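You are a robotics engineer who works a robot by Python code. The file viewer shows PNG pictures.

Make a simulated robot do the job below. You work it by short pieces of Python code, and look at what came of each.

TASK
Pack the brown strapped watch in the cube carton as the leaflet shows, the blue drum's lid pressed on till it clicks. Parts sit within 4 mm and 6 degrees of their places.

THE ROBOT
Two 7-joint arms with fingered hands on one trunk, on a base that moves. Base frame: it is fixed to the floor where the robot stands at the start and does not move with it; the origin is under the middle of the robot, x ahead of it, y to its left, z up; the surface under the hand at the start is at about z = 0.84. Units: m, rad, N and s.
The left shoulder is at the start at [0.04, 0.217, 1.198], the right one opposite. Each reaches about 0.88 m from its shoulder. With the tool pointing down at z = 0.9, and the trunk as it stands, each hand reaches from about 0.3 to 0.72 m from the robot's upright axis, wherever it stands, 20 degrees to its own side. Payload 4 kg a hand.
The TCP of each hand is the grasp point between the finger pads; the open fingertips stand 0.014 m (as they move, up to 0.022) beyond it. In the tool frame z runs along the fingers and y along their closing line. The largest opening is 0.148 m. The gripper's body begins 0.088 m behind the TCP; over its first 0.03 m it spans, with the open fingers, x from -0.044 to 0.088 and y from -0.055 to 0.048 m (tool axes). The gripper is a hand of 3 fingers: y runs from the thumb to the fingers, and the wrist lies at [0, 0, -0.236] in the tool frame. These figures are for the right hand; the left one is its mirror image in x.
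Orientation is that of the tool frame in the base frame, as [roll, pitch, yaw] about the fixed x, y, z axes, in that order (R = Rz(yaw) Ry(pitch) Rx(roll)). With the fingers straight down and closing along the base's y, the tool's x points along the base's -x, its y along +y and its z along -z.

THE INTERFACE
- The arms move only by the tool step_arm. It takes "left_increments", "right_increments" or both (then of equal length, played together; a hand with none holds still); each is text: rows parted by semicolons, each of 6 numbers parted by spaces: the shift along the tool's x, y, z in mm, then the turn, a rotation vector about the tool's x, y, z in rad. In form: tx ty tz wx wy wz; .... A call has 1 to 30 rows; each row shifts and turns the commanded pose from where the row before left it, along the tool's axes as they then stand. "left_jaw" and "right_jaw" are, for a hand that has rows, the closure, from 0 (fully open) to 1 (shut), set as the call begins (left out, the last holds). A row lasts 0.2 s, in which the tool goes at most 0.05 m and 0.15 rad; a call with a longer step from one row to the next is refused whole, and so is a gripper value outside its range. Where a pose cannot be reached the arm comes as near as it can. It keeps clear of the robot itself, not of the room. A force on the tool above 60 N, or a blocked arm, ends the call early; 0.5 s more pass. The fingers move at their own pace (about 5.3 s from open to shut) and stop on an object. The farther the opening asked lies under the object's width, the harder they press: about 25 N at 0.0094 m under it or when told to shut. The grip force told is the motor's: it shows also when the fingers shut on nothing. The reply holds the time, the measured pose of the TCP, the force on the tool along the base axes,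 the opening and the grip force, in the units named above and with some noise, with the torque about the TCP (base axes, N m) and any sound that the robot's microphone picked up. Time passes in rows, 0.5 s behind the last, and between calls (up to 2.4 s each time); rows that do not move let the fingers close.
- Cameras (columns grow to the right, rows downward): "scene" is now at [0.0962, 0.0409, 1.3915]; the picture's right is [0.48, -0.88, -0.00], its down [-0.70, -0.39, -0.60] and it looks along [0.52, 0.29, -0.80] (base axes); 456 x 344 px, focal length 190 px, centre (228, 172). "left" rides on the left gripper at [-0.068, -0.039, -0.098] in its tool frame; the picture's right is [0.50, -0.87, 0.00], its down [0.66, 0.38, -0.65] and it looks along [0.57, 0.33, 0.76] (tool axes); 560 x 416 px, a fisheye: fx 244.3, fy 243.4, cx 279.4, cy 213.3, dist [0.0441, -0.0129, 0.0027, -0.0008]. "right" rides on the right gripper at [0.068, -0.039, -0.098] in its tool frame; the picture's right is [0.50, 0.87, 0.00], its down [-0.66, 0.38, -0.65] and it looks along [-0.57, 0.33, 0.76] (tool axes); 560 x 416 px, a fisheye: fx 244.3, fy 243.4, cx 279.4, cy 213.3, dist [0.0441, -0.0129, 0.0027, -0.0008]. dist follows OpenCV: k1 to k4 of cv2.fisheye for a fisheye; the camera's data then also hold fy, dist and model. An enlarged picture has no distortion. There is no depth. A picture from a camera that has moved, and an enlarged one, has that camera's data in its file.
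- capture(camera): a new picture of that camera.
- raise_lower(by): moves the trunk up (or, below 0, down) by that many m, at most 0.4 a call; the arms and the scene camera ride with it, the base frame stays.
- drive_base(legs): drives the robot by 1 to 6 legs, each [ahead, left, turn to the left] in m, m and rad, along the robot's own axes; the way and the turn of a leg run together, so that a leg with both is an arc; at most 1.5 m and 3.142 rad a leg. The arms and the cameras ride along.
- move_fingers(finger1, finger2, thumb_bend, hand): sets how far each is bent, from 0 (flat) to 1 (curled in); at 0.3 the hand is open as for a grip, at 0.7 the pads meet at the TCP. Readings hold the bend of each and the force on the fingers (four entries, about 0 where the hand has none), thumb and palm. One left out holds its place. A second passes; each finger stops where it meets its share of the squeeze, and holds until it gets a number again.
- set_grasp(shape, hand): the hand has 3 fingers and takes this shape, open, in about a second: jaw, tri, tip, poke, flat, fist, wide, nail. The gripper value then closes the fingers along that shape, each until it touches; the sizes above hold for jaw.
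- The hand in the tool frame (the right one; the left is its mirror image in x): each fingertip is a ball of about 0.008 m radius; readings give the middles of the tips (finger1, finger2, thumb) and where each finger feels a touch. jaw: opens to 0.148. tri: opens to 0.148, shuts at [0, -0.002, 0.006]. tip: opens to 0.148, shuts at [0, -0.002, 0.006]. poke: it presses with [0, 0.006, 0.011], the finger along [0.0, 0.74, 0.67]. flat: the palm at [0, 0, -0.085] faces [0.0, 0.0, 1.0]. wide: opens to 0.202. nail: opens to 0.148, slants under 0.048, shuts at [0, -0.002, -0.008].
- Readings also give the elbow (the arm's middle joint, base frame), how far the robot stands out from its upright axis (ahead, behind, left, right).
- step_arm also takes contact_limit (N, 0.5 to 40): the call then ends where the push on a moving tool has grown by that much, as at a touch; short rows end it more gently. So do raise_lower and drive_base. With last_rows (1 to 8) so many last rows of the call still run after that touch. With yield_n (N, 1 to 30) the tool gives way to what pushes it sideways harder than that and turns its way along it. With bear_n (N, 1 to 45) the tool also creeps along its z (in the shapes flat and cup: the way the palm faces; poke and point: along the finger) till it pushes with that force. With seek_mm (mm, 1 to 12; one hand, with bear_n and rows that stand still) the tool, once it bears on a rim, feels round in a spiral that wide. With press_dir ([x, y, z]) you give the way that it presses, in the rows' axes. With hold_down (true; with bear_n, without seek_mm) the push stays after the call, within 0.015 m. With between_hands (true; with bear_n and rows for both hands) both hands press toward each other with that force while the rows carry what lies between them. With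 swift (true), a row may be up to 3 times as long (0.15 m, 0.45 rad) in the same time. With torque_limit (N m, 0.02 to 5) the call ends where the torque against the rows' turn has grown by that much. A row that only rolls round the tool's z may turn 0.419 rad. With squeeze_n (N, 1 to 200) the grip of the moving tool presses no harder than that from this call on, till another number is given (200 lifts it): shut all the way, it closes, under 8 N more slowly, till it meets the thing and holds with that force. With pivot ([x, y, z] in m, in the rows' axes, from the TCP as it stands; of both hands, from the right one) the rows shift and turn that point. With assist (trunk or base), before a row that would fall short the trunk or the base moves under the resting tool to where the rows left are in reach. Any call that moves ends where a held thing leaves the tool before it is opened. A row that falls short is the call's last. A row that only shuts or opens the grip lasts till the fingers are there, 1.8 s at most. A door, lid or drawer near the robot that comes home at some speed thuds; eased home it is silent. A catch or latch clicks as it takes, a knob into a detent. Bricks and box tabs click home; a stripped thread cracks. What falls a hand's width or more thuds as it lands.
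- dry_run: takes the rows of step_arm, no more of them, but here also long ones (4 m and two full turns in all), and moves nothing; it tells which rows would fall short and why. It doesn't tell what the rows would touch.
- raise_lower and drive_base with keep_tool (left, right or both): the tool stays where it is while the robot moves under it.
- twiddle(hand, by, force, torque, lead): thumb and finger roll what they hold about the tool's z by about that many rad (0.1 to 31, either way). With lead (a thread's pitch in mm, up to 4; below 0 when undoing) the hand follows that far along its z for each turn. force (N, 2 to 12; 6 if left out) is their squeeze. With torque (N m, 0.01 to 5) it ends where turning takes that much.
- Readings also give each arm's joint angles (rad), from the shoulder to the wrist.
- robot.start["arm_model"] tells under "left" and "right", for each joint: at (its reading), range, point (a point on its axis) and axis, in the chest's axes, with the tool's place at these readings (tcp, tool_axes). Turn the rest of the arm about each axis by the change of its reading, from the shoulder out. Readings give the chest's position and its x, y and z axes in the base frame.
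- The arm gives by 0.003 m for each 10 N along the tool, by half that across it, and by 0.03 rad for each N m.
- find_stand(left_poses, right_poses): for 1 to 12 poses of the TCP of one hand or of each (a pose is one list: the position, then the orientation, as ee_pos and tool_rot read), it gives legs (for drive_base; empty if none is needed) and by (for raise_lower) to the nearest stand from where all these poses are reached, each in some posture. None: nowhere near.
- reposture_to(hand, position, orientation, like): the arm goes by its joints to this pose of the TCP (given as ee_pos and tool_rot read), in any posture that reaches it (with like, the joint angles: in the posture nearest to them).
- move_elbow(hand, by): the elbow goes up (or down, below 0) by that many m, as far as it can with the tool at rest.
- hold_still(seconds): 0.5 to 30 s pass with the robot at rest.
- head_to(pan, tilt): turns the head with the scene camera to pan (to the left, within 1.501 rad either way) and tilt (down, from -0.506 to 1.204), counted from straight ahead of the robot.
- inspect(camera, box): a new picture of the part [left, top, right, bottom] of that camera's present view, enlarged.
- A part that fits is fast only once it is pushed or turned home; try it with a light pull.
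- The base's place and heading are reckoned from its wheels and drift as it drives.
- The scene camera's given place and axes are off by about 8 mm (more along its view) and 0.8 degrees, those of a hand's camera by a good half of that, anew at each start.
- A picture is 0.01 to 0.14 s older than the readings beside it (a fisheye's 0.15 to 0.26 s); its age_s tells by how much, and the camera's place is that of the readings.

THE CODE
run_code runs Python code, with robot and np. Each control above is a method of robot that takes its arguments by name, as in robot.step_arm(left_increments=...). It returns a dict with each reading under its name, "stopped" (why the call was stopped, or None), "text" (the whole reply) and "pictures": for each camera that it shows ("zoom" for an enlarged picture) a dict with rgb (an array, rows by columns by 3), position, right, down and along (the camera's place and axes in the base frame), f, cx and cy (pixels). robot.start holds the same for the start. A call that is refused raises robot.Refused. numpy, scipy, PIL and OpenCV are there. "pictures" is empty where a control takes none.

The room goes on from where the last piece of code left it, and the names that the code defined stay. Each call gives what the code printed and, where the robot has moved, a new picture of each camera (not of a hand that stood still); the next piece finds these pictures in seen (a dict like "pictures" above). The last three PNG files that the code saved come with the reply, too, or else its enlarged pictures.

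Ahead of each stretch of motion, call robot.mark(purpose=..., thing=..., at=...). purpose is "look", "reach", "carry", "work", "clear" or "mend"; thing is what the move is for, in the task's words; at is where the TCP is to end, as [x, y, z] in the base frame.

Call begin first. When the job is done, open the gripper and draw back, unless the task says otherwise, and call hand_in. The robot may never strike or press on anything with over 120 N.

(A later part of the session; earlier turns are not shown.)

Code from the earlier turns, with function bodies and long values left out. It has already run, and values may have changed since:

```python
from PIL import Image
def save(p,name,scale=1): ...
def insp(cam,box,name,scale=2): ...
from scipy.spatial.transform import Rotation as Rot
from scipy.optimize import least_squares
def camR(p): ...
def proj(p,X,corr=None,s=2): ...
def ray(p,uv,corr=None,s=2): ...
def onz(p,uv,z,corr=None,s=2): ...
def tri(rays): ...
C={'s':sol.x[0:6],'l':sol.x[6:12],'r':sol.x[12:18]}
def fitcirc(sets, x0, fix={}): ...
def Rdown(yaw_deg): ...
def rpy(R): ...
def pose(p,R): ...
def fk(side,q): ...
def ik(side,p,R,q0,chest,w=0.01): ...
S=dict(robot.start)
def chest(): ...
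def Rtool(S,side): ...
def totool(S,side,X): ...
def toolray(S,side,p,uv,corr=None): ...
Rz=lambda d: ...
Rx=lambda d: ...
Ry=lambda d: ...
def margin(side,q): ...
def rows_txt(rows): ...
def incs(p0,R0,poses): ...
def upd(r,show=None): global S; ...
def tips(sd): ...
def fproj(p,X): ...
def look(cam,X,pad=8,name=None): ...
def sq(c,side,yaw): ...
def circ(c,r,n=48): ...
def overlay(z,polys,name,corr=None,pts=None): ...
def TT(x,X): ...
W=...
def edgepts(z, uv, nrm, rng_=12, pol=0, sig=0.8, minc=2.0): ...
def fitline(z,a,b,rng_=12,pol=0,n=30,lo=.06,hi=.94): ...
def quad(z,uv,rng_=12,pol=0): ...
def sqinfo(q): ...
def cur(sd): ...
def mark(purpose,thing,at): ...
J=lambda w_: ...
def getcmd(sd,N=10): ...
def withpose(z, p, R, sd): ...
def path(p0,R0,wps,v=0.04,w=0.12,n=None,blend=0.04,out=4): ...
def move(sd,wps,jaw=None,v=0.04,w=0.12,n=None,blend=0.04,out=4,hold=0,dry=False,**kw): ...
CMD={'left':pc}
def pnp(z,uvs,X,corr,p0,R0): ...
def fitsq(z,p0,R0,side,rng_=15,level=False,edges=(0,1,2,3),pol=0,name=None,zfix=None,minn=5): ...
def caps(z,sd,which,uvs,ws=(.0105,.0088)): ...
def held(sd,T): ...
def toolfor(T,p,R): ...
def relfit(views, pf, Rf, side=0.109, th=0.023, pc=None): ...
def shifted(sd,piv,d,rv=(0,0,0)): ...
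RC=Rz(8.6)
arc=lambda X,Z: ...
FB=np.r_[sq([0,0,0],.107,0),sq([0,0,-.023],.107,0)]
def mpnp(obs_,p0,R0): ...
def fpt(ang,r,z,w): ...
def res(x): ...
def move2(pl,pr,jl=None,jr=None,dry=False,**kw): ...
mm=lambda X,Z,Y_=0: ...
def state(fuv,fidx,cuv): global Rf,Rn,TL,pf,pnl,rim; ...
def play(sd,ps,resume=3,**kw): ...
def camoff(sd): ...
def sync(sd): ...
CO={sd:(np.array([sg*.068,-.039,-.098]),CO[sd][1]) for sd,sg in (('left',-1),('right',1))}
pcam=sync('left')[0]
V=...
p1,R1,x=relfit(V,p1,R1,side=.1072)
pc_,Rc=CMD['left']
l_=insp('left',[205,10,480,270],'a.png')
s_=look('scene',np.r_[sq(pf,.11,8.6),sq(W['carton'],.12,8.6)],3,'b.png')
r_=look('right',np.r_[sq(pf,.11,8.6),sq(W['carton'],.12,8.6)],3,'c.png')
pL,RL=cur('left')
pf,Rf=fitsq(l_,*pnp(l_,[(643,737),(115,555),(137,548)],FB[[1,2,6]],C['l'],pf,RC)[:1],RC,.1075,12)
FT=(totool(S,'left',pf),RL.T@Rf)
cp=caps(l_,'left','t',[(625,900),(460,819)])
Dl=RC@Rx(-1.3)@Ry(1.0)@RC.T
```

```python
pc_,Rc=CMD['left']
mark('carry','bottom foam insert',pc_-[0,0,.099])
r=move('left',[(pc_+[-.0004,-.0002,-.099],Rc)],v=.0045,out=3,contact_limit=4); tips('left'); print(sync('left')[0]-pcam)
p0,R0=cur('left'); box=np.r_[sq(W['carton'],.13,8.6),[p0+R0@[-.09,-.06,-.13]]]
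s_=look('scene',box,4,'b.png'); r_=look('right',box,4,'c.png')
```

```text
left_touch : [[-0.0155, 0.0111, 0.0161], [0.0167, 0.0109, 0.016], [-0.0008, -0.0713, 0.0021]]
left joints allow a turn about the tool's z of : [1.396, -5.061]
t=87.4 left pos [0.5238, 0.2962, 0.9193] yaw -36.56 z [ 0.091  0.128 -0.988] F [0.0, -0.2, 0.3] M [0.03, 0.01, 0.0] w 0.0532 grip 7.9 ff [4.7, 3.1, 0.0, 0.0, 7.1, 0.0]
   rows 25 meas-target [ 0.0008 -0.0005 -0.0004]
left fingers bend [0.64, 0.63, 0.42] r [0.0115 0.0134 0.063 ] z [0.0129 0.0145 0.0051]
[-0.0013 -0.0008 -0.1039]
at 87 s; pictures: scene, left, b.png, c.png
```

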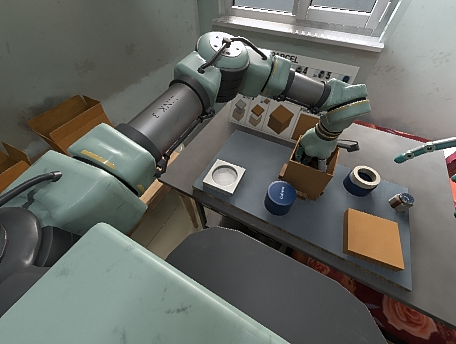

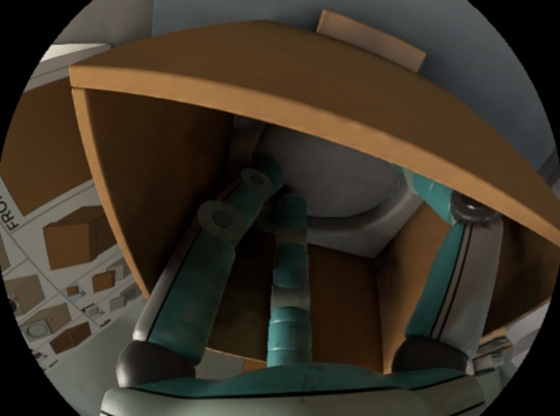

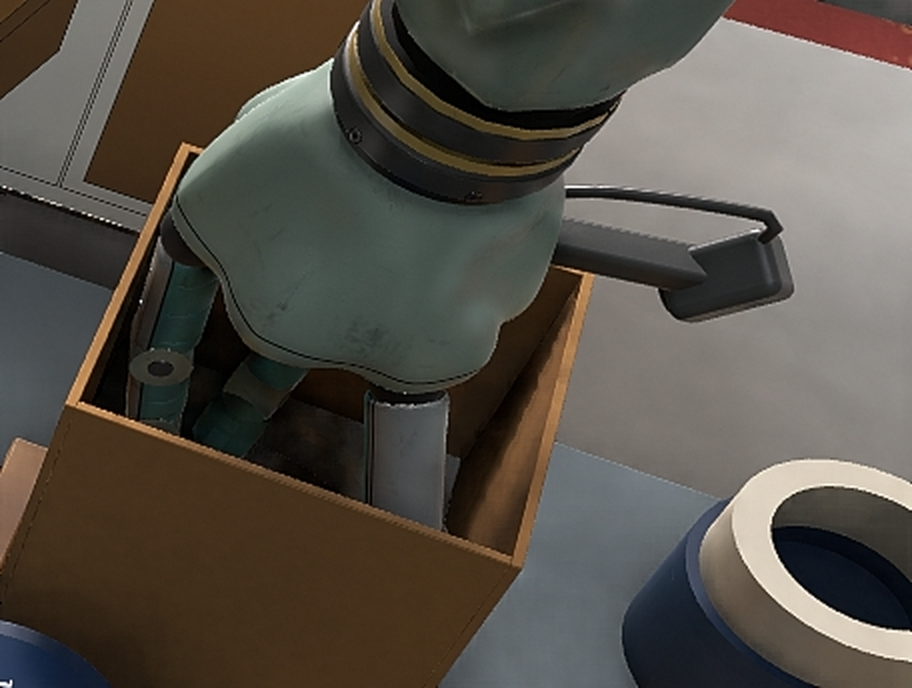

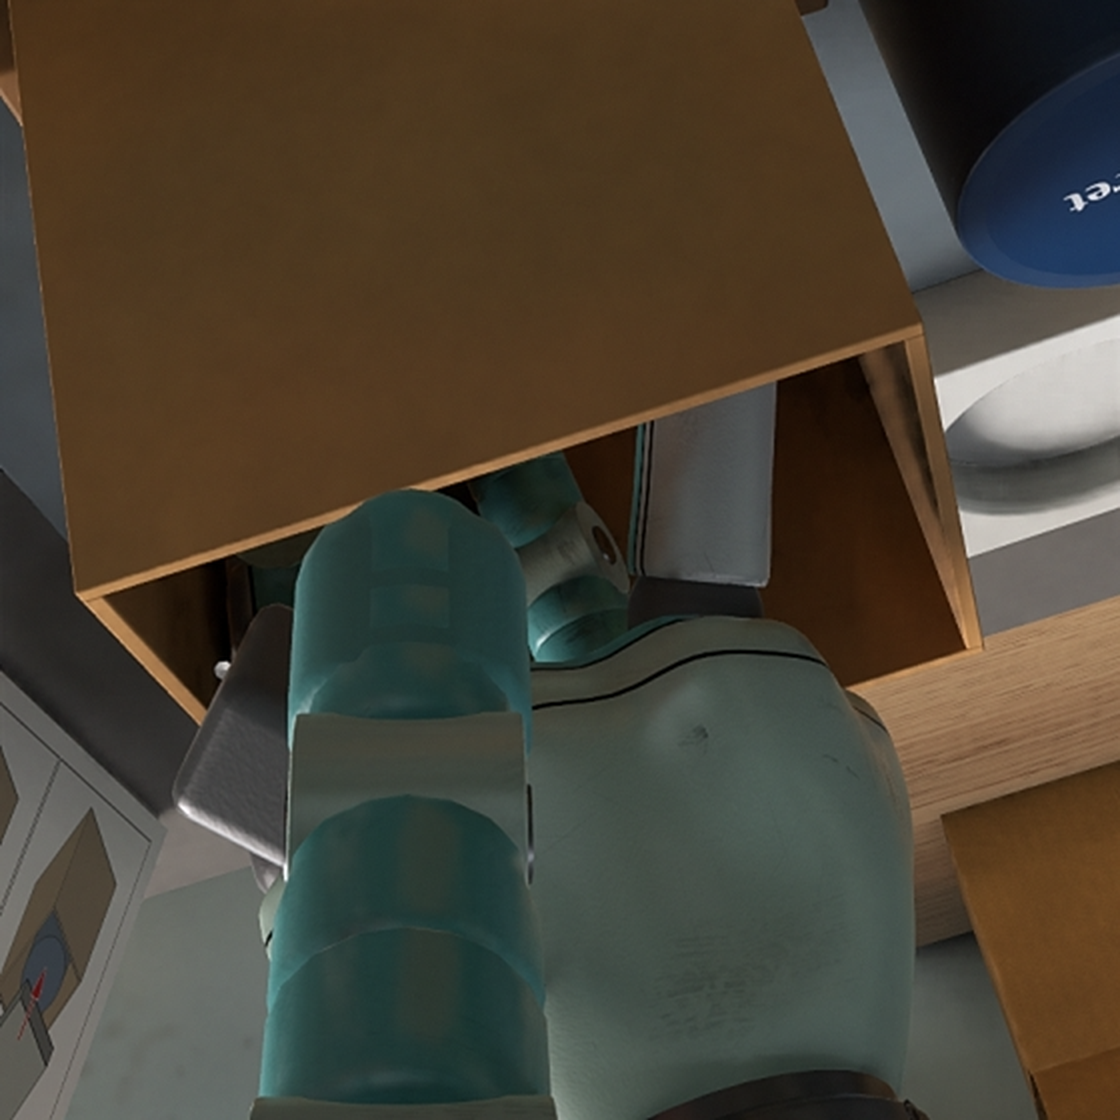

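```python
pc_,Rc=CMD['left']; piv=pc_+Rc@FT[0]; D=RC@Rx(.8)@Ry(-.8)@RC.T
g=(piv+D@(pc_-piv)+[.0006,.0004,-.014],D@Rc)
mark('carry','bottom foam insert',g[0])
r=move('left',[g],v=.003,out=3,contact_limit=3)
mark('clear','bottom foam insert',g[0]+[0,0,.14])
r=upd(robot.move_fingers(thumb_bend=0.5,hand='left'),'left'); tips('left')
l_=insp('left',[200,90,440,290],'a.png'); l_['cam']='l'
```

```text
left_touch : [[-0.0139, 0.0109, 0.0167], [0.017, 0.0113, 0.0154], [-0.0006, -0.0714, 0.0024]]
left joints allow a turn about the tool's z of : [1.396, -4.887]
t=89.4 left pos [0.5243, 0.2962, 0.9054] yaw -36.68 z [ 0.111  0.146 -0.983] F [0.7, -0.6, -0.4] M [0.0, 0.0, 0.0] w 0.0532 grip 7.4 ff [4.7, 3.0, 0.0, 0.0, 7.1, 0.0]
   rows 8 meas-target [ 0.0008 -0.0007 -0.0008]
left_mean force : [-1.22, -0.44, -0.19]
left_touch : [[-0.0158, 0.0161, 0.0157], None, None]
right_mean force : [0.02, 0.01, 0.26]
t=90.2 left pos [0.5232, 0.2966, 0.9055] yaw -36.68 z [ 0.111  0.146 -0.983] F [-1.6, -0.4, 0.0] M [-0.05, 0.01, -0.01] w 0.0337 grip 0.7 ff [1.9, 0.0, 0.0, 0.0, 0.0, 0.0]
left fingers bend [0.63, 0.62, 0.52] r [0.0148 0.0159 0.0391] z [0.0142 0.0153 0.0053]
at 90 s; pictures: scene, left, a.png
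```

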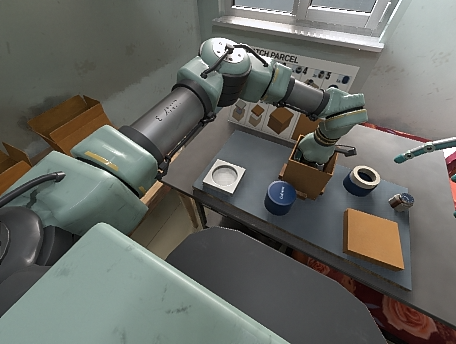

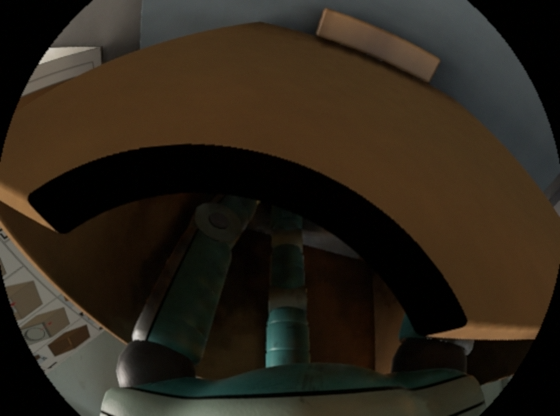

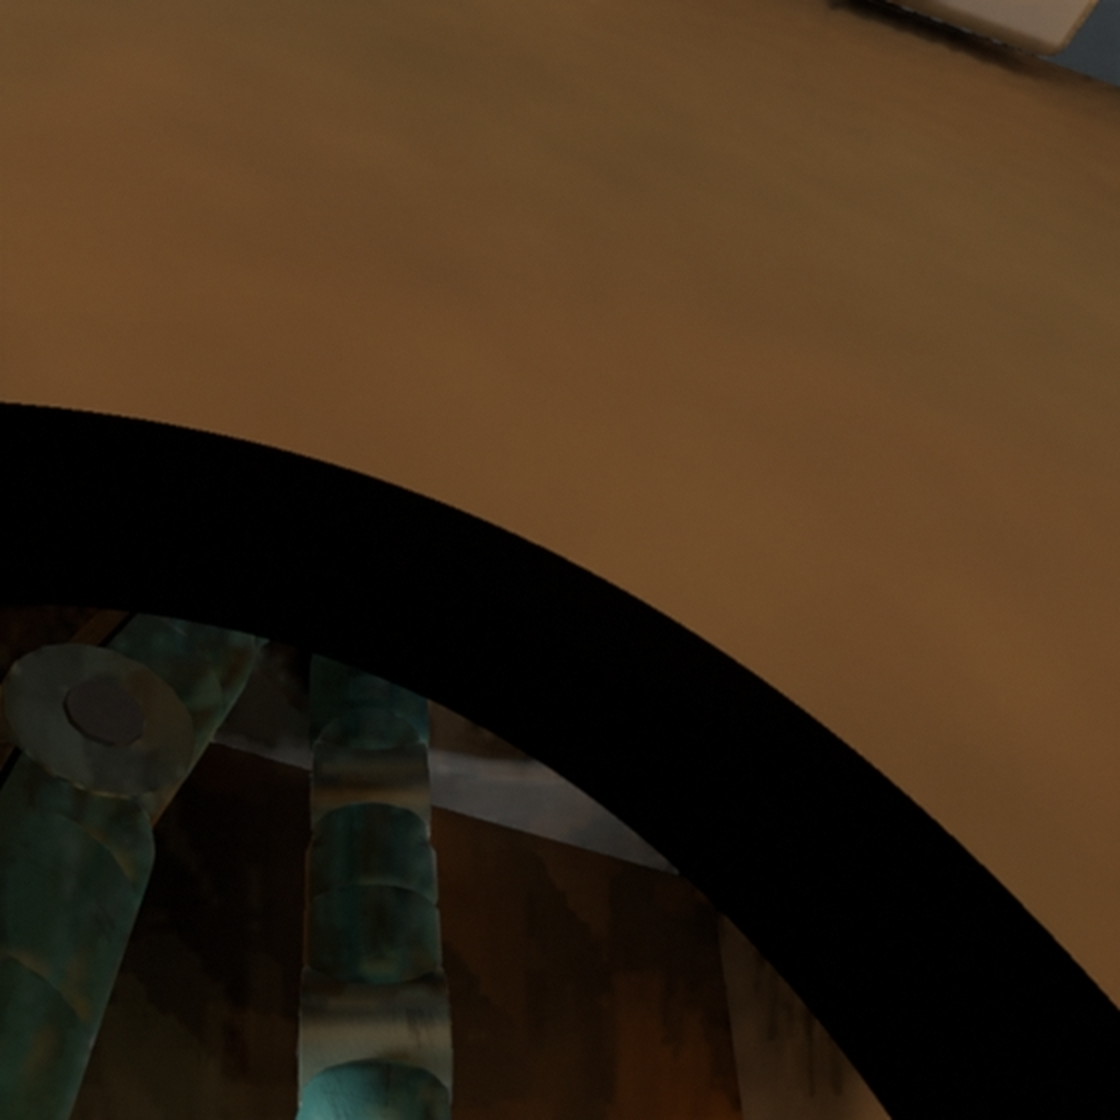

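```python
pc_,Rc=CMD['left']
ps=path(pc_,Rc,[(pc_+mm(-5,0,-4),Rc)],v=.003,out=1)
r=play('left',ps,contact_limit=5); tips('left')
```

```text
left joints allow a turn about the tool's z of : [1.396, -4.887]
t=91.4 left pos [0.5199, 0.293, 0.9056] yaw -36.67 z [ 0.113  0.147 -0.983] F [0.3, -0.8, -0.6] M [0.01, 0.02, -0.02] w 0.0373 grip 0.1 ff [0.0, 0.0, 0.1, 0.0, 0.1, 0.1]
   meas-target [ 0.0007  0.0008 -0.0006]
left fingers bend [0.61, 0.62, 0.52] r [0.017  0.0159 0.0374] z [0.0146 0.0153 0.0048]
at 91 s; pictures: scene, left
```

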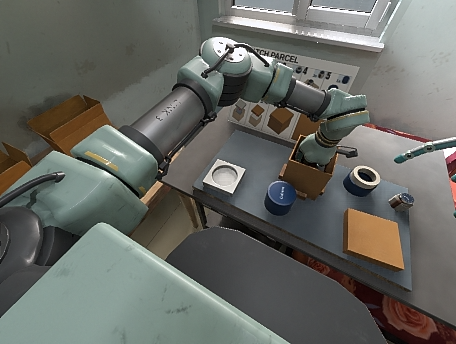

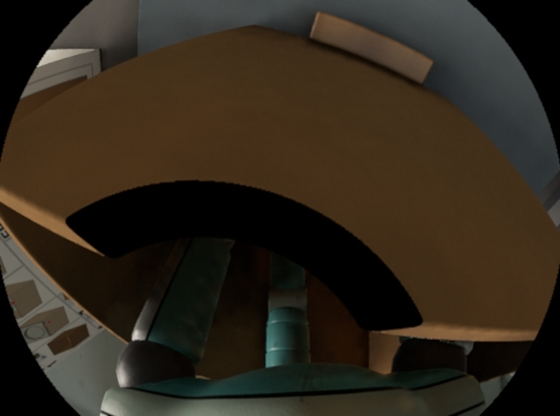

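```python
def circpts(z,c,r,rng_=12,pol=0,n=72):
    corr=C[z['cam']]; uv=proj(z,circ(c,r,n),corr); t=np.roll(uv,-1,0)-np.roll(uv,1,0); t/=np.linalg.norm(t,axis=1)[:,None]
    return edgepts(z,uv,np.stack([-t[:,1],t[:,0]],1),rng_,pol)[0]
def fitrings(z,c,rings,rng_=15,zfix=None,name=None,freer=False):
    # rings: (dz,r,pol)
    x=np.r_[c,[r for _,r,_ in rings]]; corr=C[z['cam']]; r0=x[3:].copy()
    for rr in (rng_,max(5,rng_/2),5):
        E=[circpts(z,x[:3]+[0,0,dz],x[3+i],rr,pol) for i,(dz,r,pol) in enumerate(rings)]
        def f(x):
            o=[np.linalg.norm(onz(z,u,x[2]+rings[i][0],corr)[:2]-x[:2])-x[3+i] for i,e in enumerate(E) for u in e]
            return np.r_[o,(x[3:]-r0)*(1e-3 if freer else 30),0 if zfix is None else 30*(x[2]-zfix)]*1000
        def g(x):
            v=f(x); k=len(rings)+1; v[:-k]=np.sign(v[:-k])*np.sqrt(.25*np.log1p((v[:-k]/.5)**2)); return v
        x=least_squares(g,x).x
    v=f(x); print('rings',x,'inliers',(np.abs(v)<.5).sum(),'/',len(v))
    if name: overlay(z,[circ(x[:3]+[0,0,dz],x[3+i]) for i,(dz,_,_) in enumerate(rings)],name,corr,np.concatenate(E))
    return x
sync('right')
rb=look('right',np.r_[circ(W['base'],.045),circ(W['base']-[0,0,.06],.045)],4)
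xb=fitrings(rb,W['base']+[.003,0,.002],[(0,.0373,-1),(0,.0266,1)],30,name='a.png')
rw=look('right',np.r_[circ(W['watch'],.035),circ(W['watch']-[0,0,.045],.035)],4,'b.png')
```

```text
rings [0.598  0.1186 0.9223 0.0373 0.0266] inliers 147 / 147
at 91 s; pictures: a.png, b.png
```

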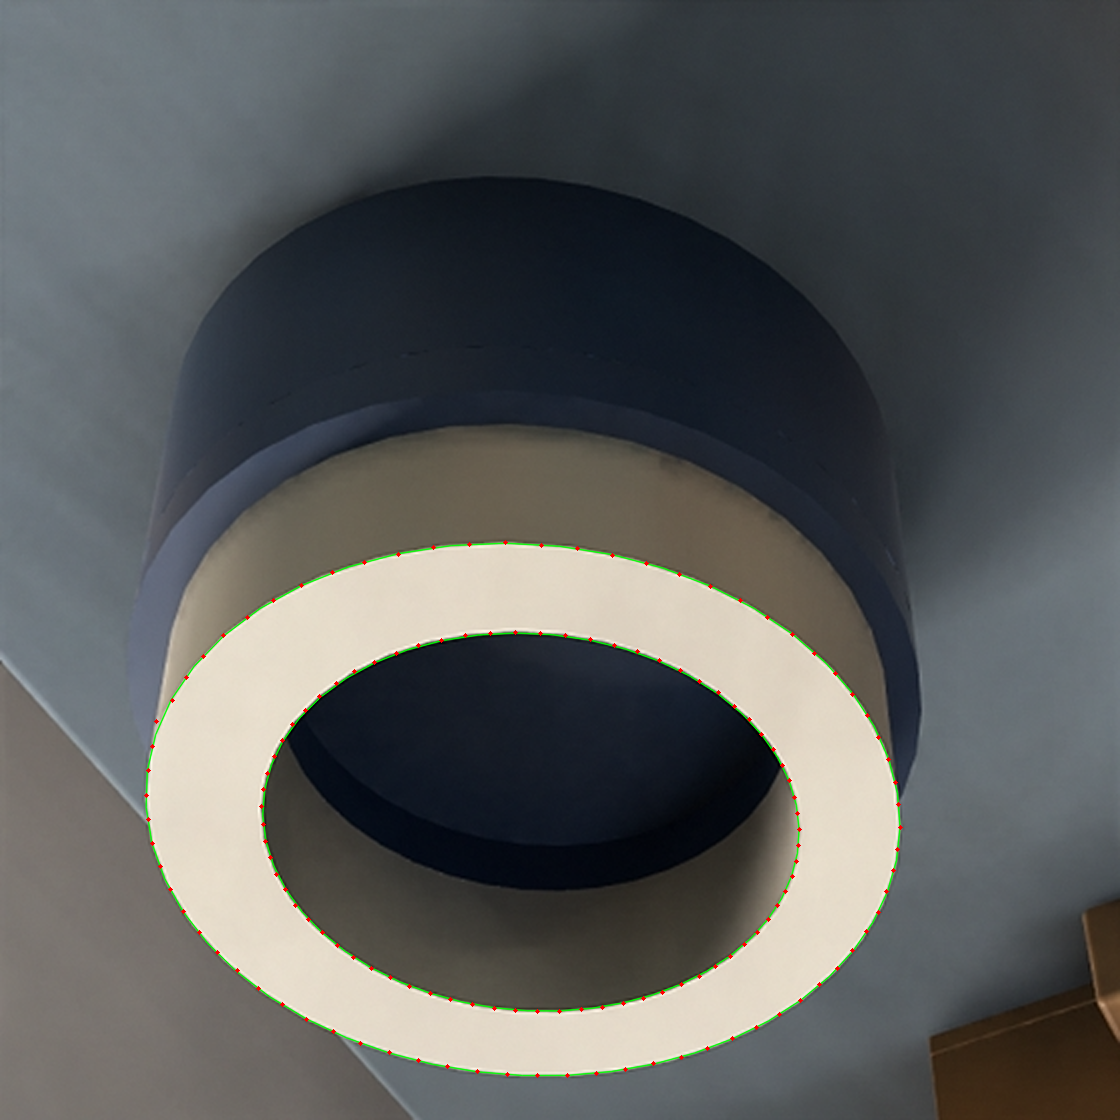

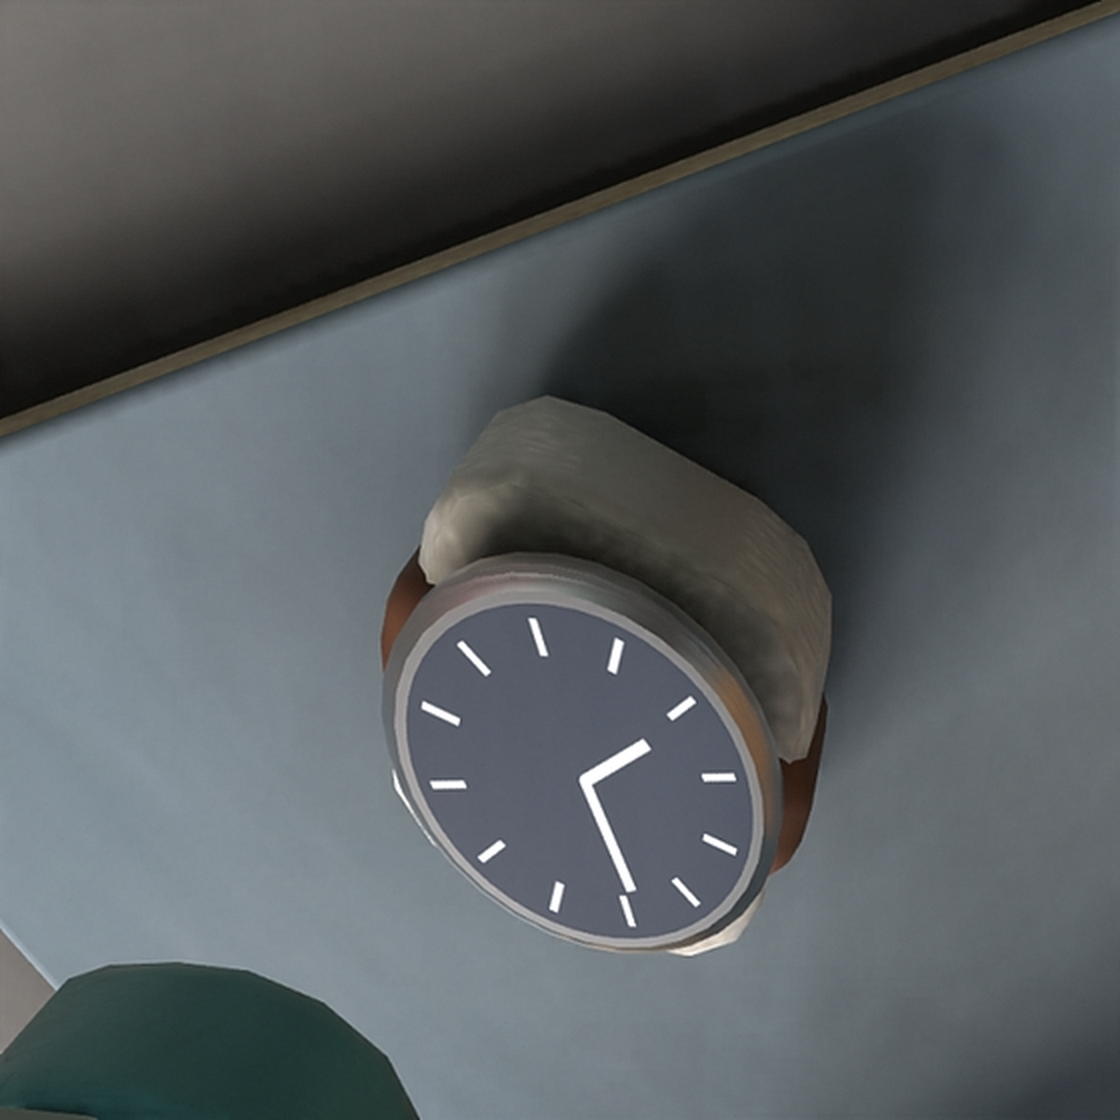

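```python
W['base']=np.array([.5983,.1198,.921])
RB=Rdown(53.6)@Rx(-9); cB=np.array([0,-.038,.0072])
gR=W['base']+[0,0,.028]-RB@cB
mark('reach','blue drum',gR-[0,0,.039])
r=upd(robot.set_grasp(shape='flat',hand='right'))
pl0,Rl0=CMD['left']
pl=path(pl0,Rl0,[(np.r_[pl0[:2],1.06],Rl0),([.475,.365,1.08],Rdown(-37)@Rx(0))],v=.025,blend=.025)
pr=[CMD['right']]*7+path(*CMD['right'],[(gR+[-.005,-.01,.04],RB),(gR,RB)],v=.025,blend=.04)
mark('clear','bottom foam insert',pl[-1][0])
r=move2(pl,pr); print(S['right_fingertips'])
mark('reach','blue drum',gR-[0,0,.039])
r=upd(robot.move_fingers(thumb_bend=0.58,hand='right'),'right'); print(S['right_fingertips'])
sync('left'); sync('right')
l_=look('left',sq(W['cartonL'],.12,8.6),4,'a.png')
rb=look('right',np.r_[circ(W['base'],.045),circ(W['base']-[0,0,.06],.045)],4)
xb=fitrings(rb,W['base'],[(0,.0373,-1),(0,.0266,1)],30,name='b.png')
```

```text
left joints allow a turn about the tool's z of : [1.047, -5.411]
right joints allow a turn about the tool's z of : [2.443, -3.84]
t=96.0 left pos [0.4775, 0.3645, 1.0797] yaw -36.88 z [ 0.001  0.005 -1.   ] F [0.1, -0.1, -0.2] M [0.02, -0.02, 0.0] w 0.0373 grip 0.1 ff [0.0, 0.1, 0.0, 0.0, 0.0, 0.0]
t=96.0 right pos [0.5691, 0.1407, 0.965] yaw 53.80 z [-0.127  0.096 -0.987] F [0.7, 1.2, -0.1] M [-0.02, -0.01, 0.01] w 0.142 grip 0.0 ff [0.0, 0.0, 0.1, 0.0, 0.1, 0.0]
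   rows 17 [ 0.0025 -0.0005 -0.0003] [ 0.0001 -0.0007  0.0029]
[[0.0136, 0.0132, 0.0142], [-0.0161, 0.0072, 0.0136], [0.0002, 0.0343, -0.0113]]
left_mean force : [-0.28, -0.12, -0.1]
right_mean force : [-0.02, -0.02, -0.06]
t=97.4 right pos [0.5693, 0.1405, 0.9649] yaw 53.80 z [-0.127  0.096 -0.987] F [1.0, 0.8, 0.3] M [0.03, -0.03, 0.0] w 0.0099 grip 0.0 ff [0.1, 0.0, 0.0, 0.0, 0.0, 0.0]
[[0.0136, 0.0132, 0.0142], [-0.0161, 0.0072, 0.0136], [0.0, -0.0064, 0.0071]]
rings [0.599  0.1215 0.9201 0.0373 0.0266] inliers 147 / 147
at 97 s; pictures: scene, right, left, a.png, b.png
```

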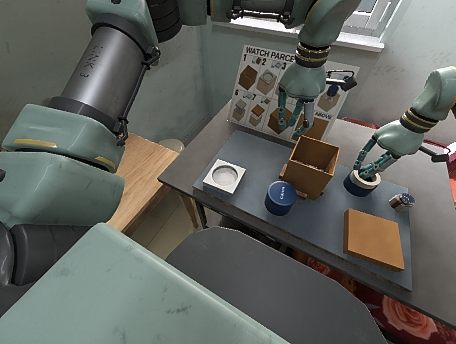

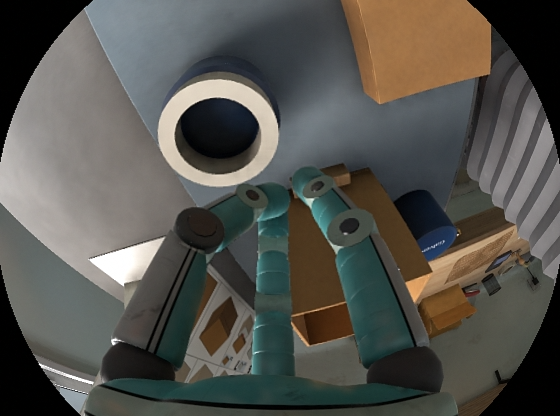

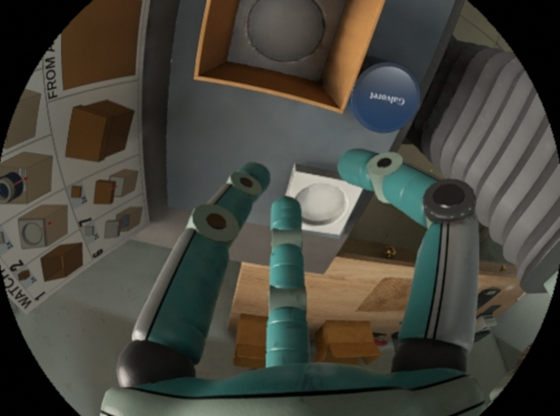

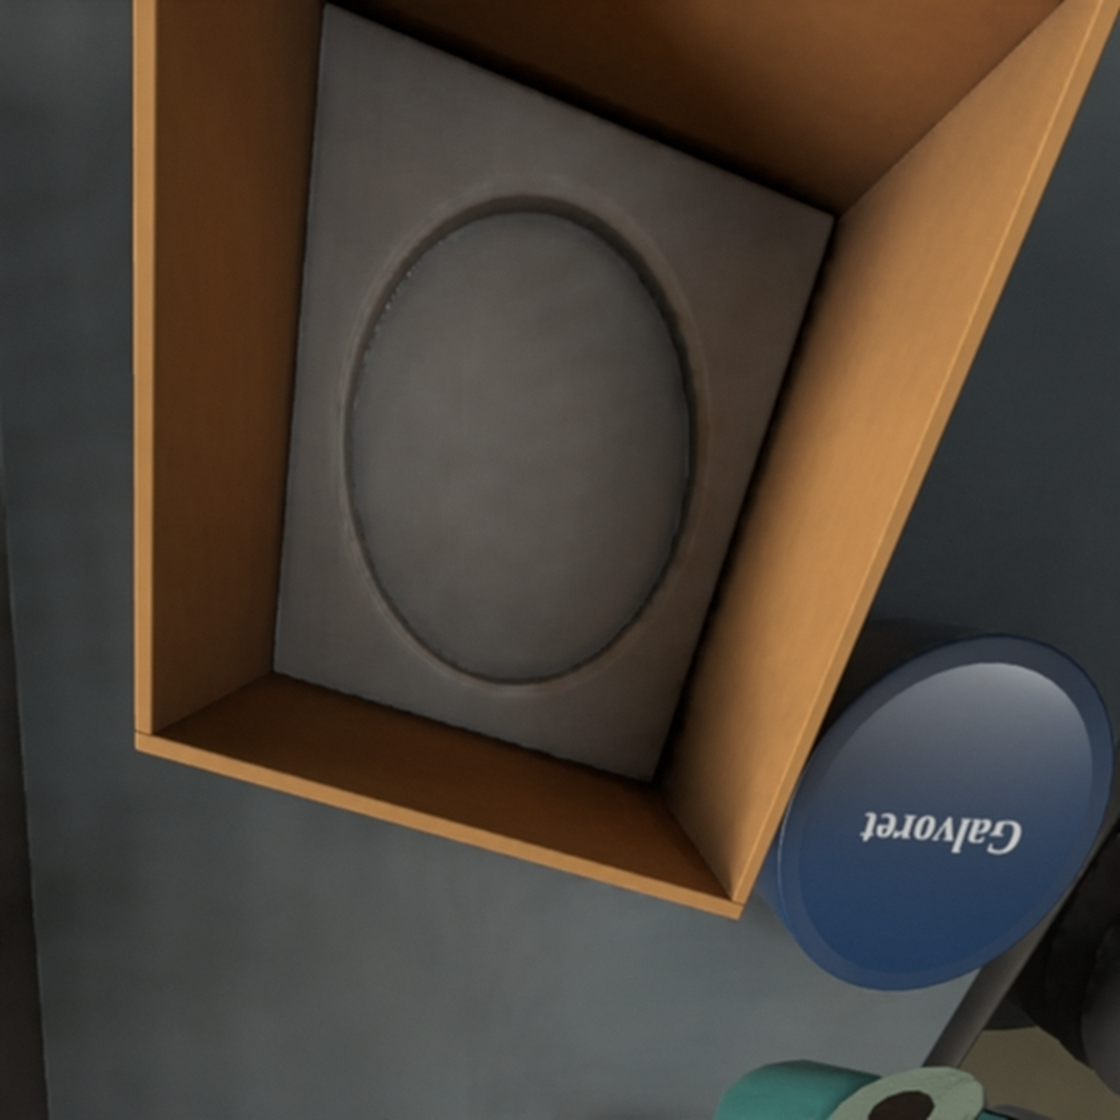

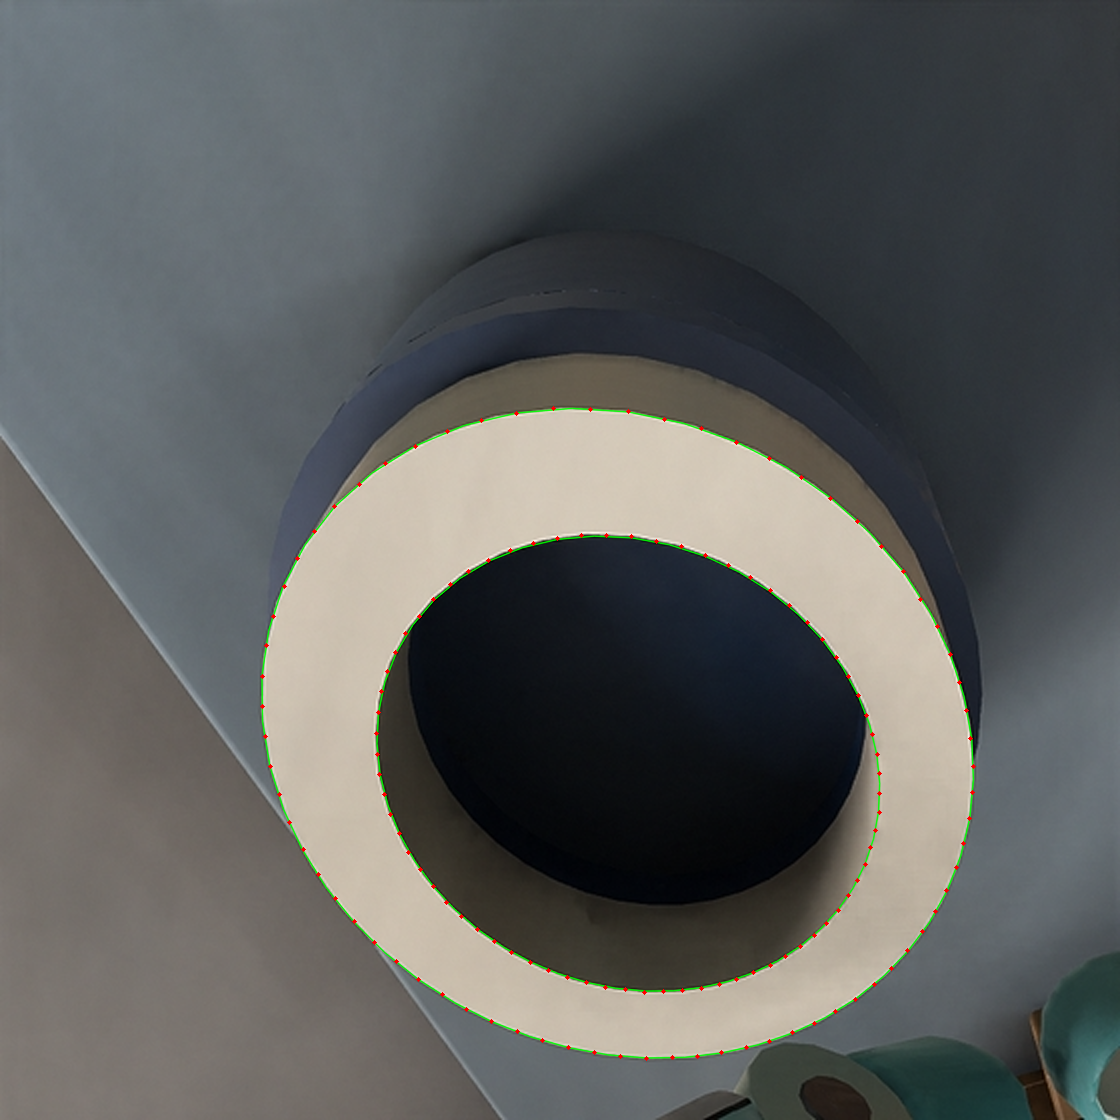

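```python
pcl,Rcl=fitsq(l_,W['cartonL'],RC,.1165,20,pol=-1,level=True,edges=(0,2,3))
pfa,Rfa,e=pnp(l_,[(650,781),(834,216),(326,4),(273,669)],FB[:4],C['l'],pcl-[0,0,.11],RC); print('foam A',(pfa-pcl)@RC,Rot.from_matrix(Rfa).as_euler('xyz',degrees=True),e)
Image.fromarray((255*(rb['rgb']/255.)**.45).astype(np.uint8)).resize((1120,1120)).save('c.png'); rb_old=rb
W['base']=xb[:3].copy(); cB=np.array([.002,-.038,.0067])
gR=W['base']+[0,0,-.0108]-RB@cB
mark('reach','blue drum',gR)
r=move('right',[(gR+[0,0,.024],RB),(gR,RB)],v=.005,out=3,blend=.008,contact_limit=4); sync('right'); print(S['right_fingertips'],cur('right')[0]-gR)
rb=look('right',np.r_[circ(W['base'],.06),circ(W['base']-[0,0,.06],.045)],4)
xb=fitrings(rb,W['base'],[(0,.0373,-1),(0,.0266,1)],20,name='b.png')
p0,R0=cur('right'); T=np.array(S['right_fingertips'])@R0.T+p0-xb[:3]; print(np.hypot(T[:,0],T[:,1]),T[:,2])
```

```text
sq [0.5091 0.2785 0.9932] rpy [0.   0.   8.69] rms 0.27 [(0, 36), (2, 22), (3, 40)]
foam A [ 0.001   0.0003 -0.1064] [0.1785 0.3028 8.806 ] 1.017991384844322
right joints allow a turn about the tool's z of : [2.094, -3.84]
t=100.2 right pos [0.5698, 0.144, 0.9248] yaw 53.80 z [-0.127  0.096 -0.987] F [0.3, 0.2, -0.8] M [0.03, 0.04, -0.01] w 0.0305 grip 0.1 ff [0.0, 0.1, 0.0, 0.0, 0.0, 0.0]
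   rows 11 meas-target [-0.001  -0.0008  0.003 ]
[[0.0136, 0.0132, 0.0142], [-0.0161, 0.0072, 0.0136], [-0.0005, -0.03, 0.005]] [ 0.0008 -0.0011  0.0019]
rings [0.5982 0.12   0.9197 0.0373 0.0266] inliers 127 / 137
[0.0518 0.0488 0.0077] [-0.0079 -0.0081 -0.0056]
at 100 s; pictures: scene, right, c.png, b.png
```

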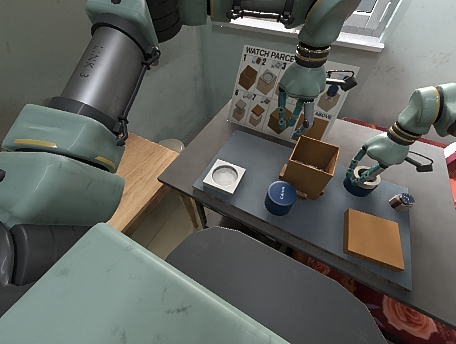

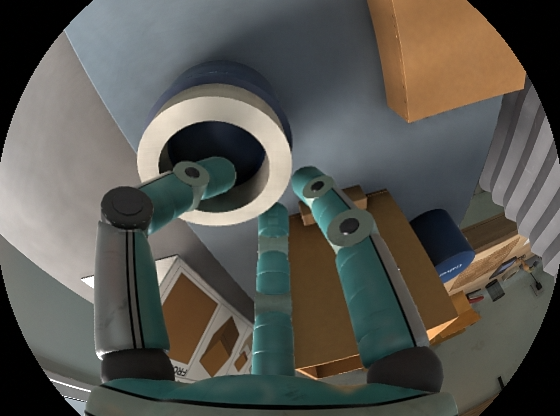

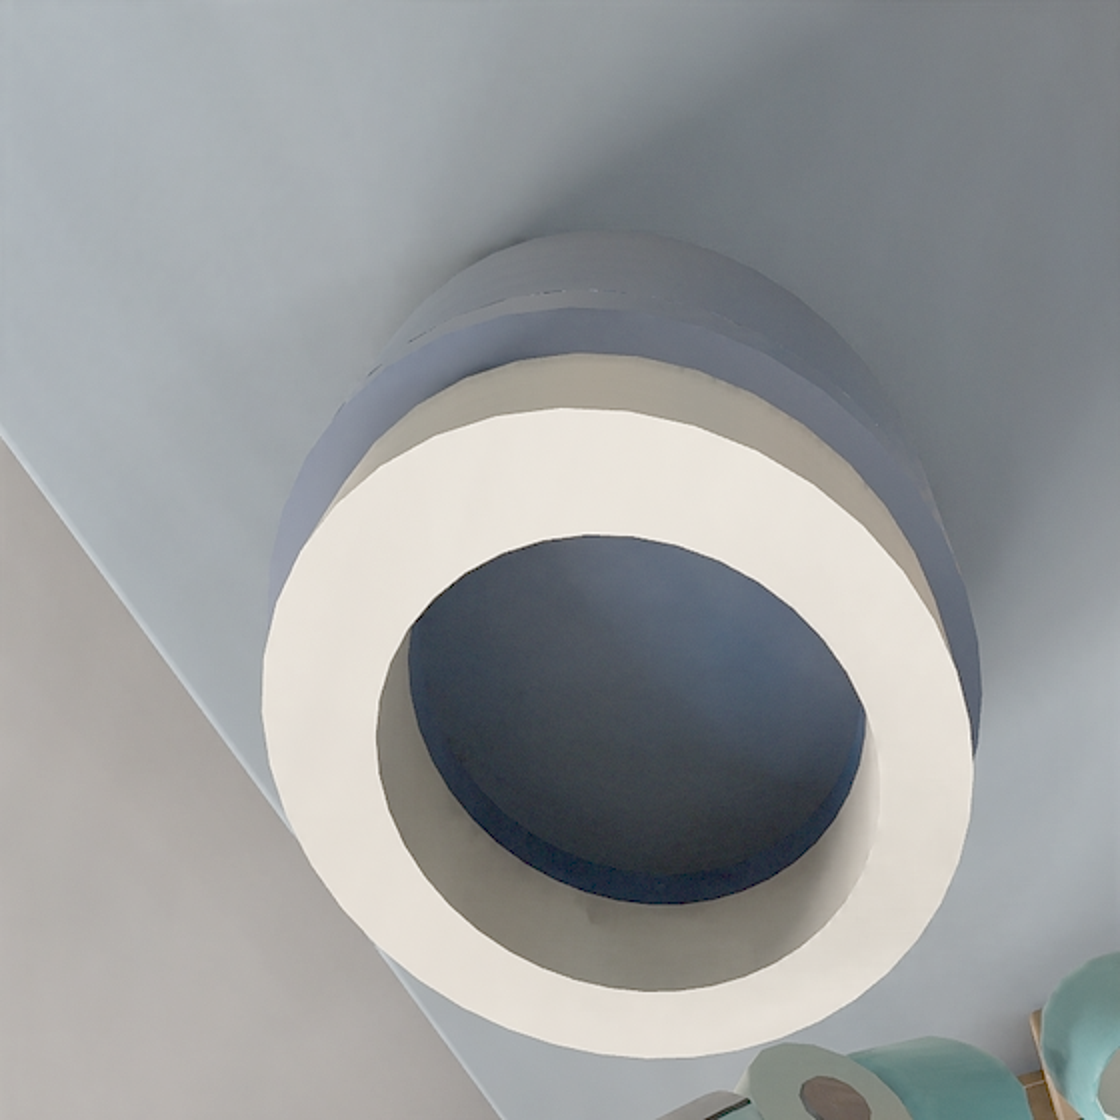

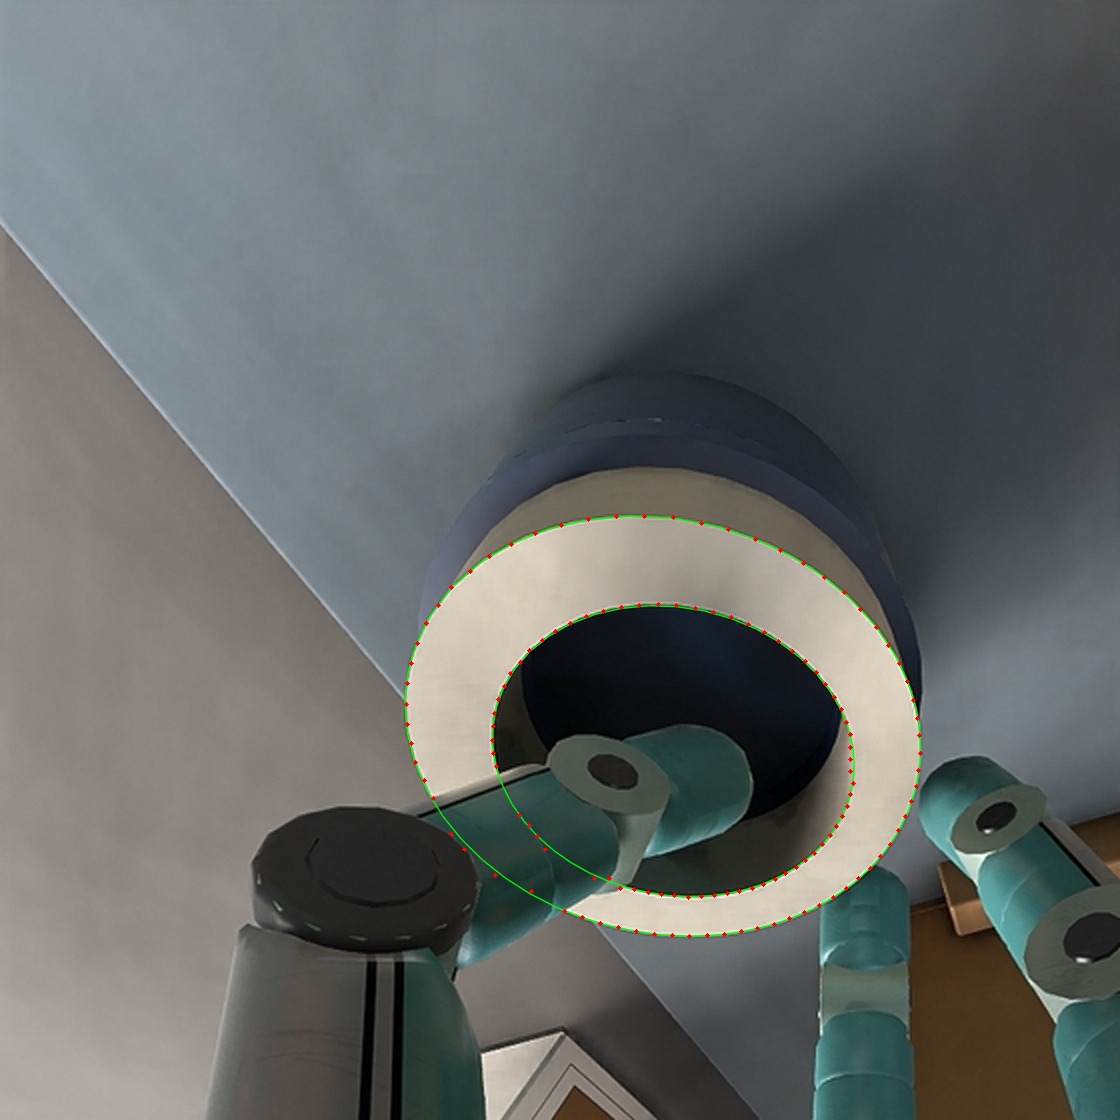

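```python
print('floor',fitcirc([(rb_old,C['r'],[(660,874),(520,830),(790,838)])],np.r_[W['base'],.0266],{0:W['base'][0],1:W['base'][1],3:.0268}))
pc_,Rc=CMD['right']; u=Rc@[0,-1,0]; u[2]=0
r=move('right',[(pc_+u*.002-[0,0,.0025],Rc)],v=.003,out=1)
r=upd(robot.move_fingers(thumb_bend=0.71,hand='right'),'right'); print(S['right_fingertips']); sync('right')
rb=look('right',np.r_[circ(W['base'],.06),circ(W['base']-[0,0,.06],.045)],4)
xb=fitrings(rb,W['base']-u*.005,[(0,.0373,-1),(0,.0266,1)],30,name='b.png')
p0,R0=cur('right'); T=np.array(S['right_fingertips'])@R0.T+p0-xb[:3]; print(np.hypot(T[:,0],T[:,1]),T[:,2])
```

```text
floor (array([0.599 , 0.1215, 0.8929, 0.0268]), np.float64(0.00029125870535797485))
right joints allow a turn about the tool's z of : [2.443, -3.84]
t=101.1 right pos [0.5711, 0.1426, 0.9226] yaw 53.80 z [-0.127  0.096 -0.987] F [0.3, 0.8, 0.3] M [0.02, 0.01, -0.01] w 0.0315 grip 0.0 ff [0.0, 0.1, 0.0, 0.0, 0.1, 0.1]
   rows 3 meas-target [-0.0013 -0.001   0.0033]
left_mean force : [0.09, 0.01, -0.29]
right_mean force : [-0.14, 0.09, -0.18]
right_touch : [[0.0139, 0.0103, 0.0068], [-0.0149, 0.0059, 0.01], [0.0001, 0.0013, 0.0063]]
t=102.4 right pos [0.5736, 0.1426, 0.9214] yaw 53.80 z [-0.127  0.096 -0.987] F [-0.3, 0.0, -0.7] M [0.04, 0.0, -0.01] w 0.0112 grip 4.2 ff [2.2, 2.1, 0.0, 0.1, 4.5, 0.1]
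[[0.014, 0.0155, 0.0149], [-0.0175, 0.0114, 0.015], [-0.0003, -0.0037, 0.0045]]
rings [0.5918 0.1246 0.9222 0.0373 0.0266] inliers 94 / 119
[0.0455 0.0454 0.024 ] [-0.0121 -0.0127 -0.0048]
at 102 s; pictures: scene, right, b.png
```

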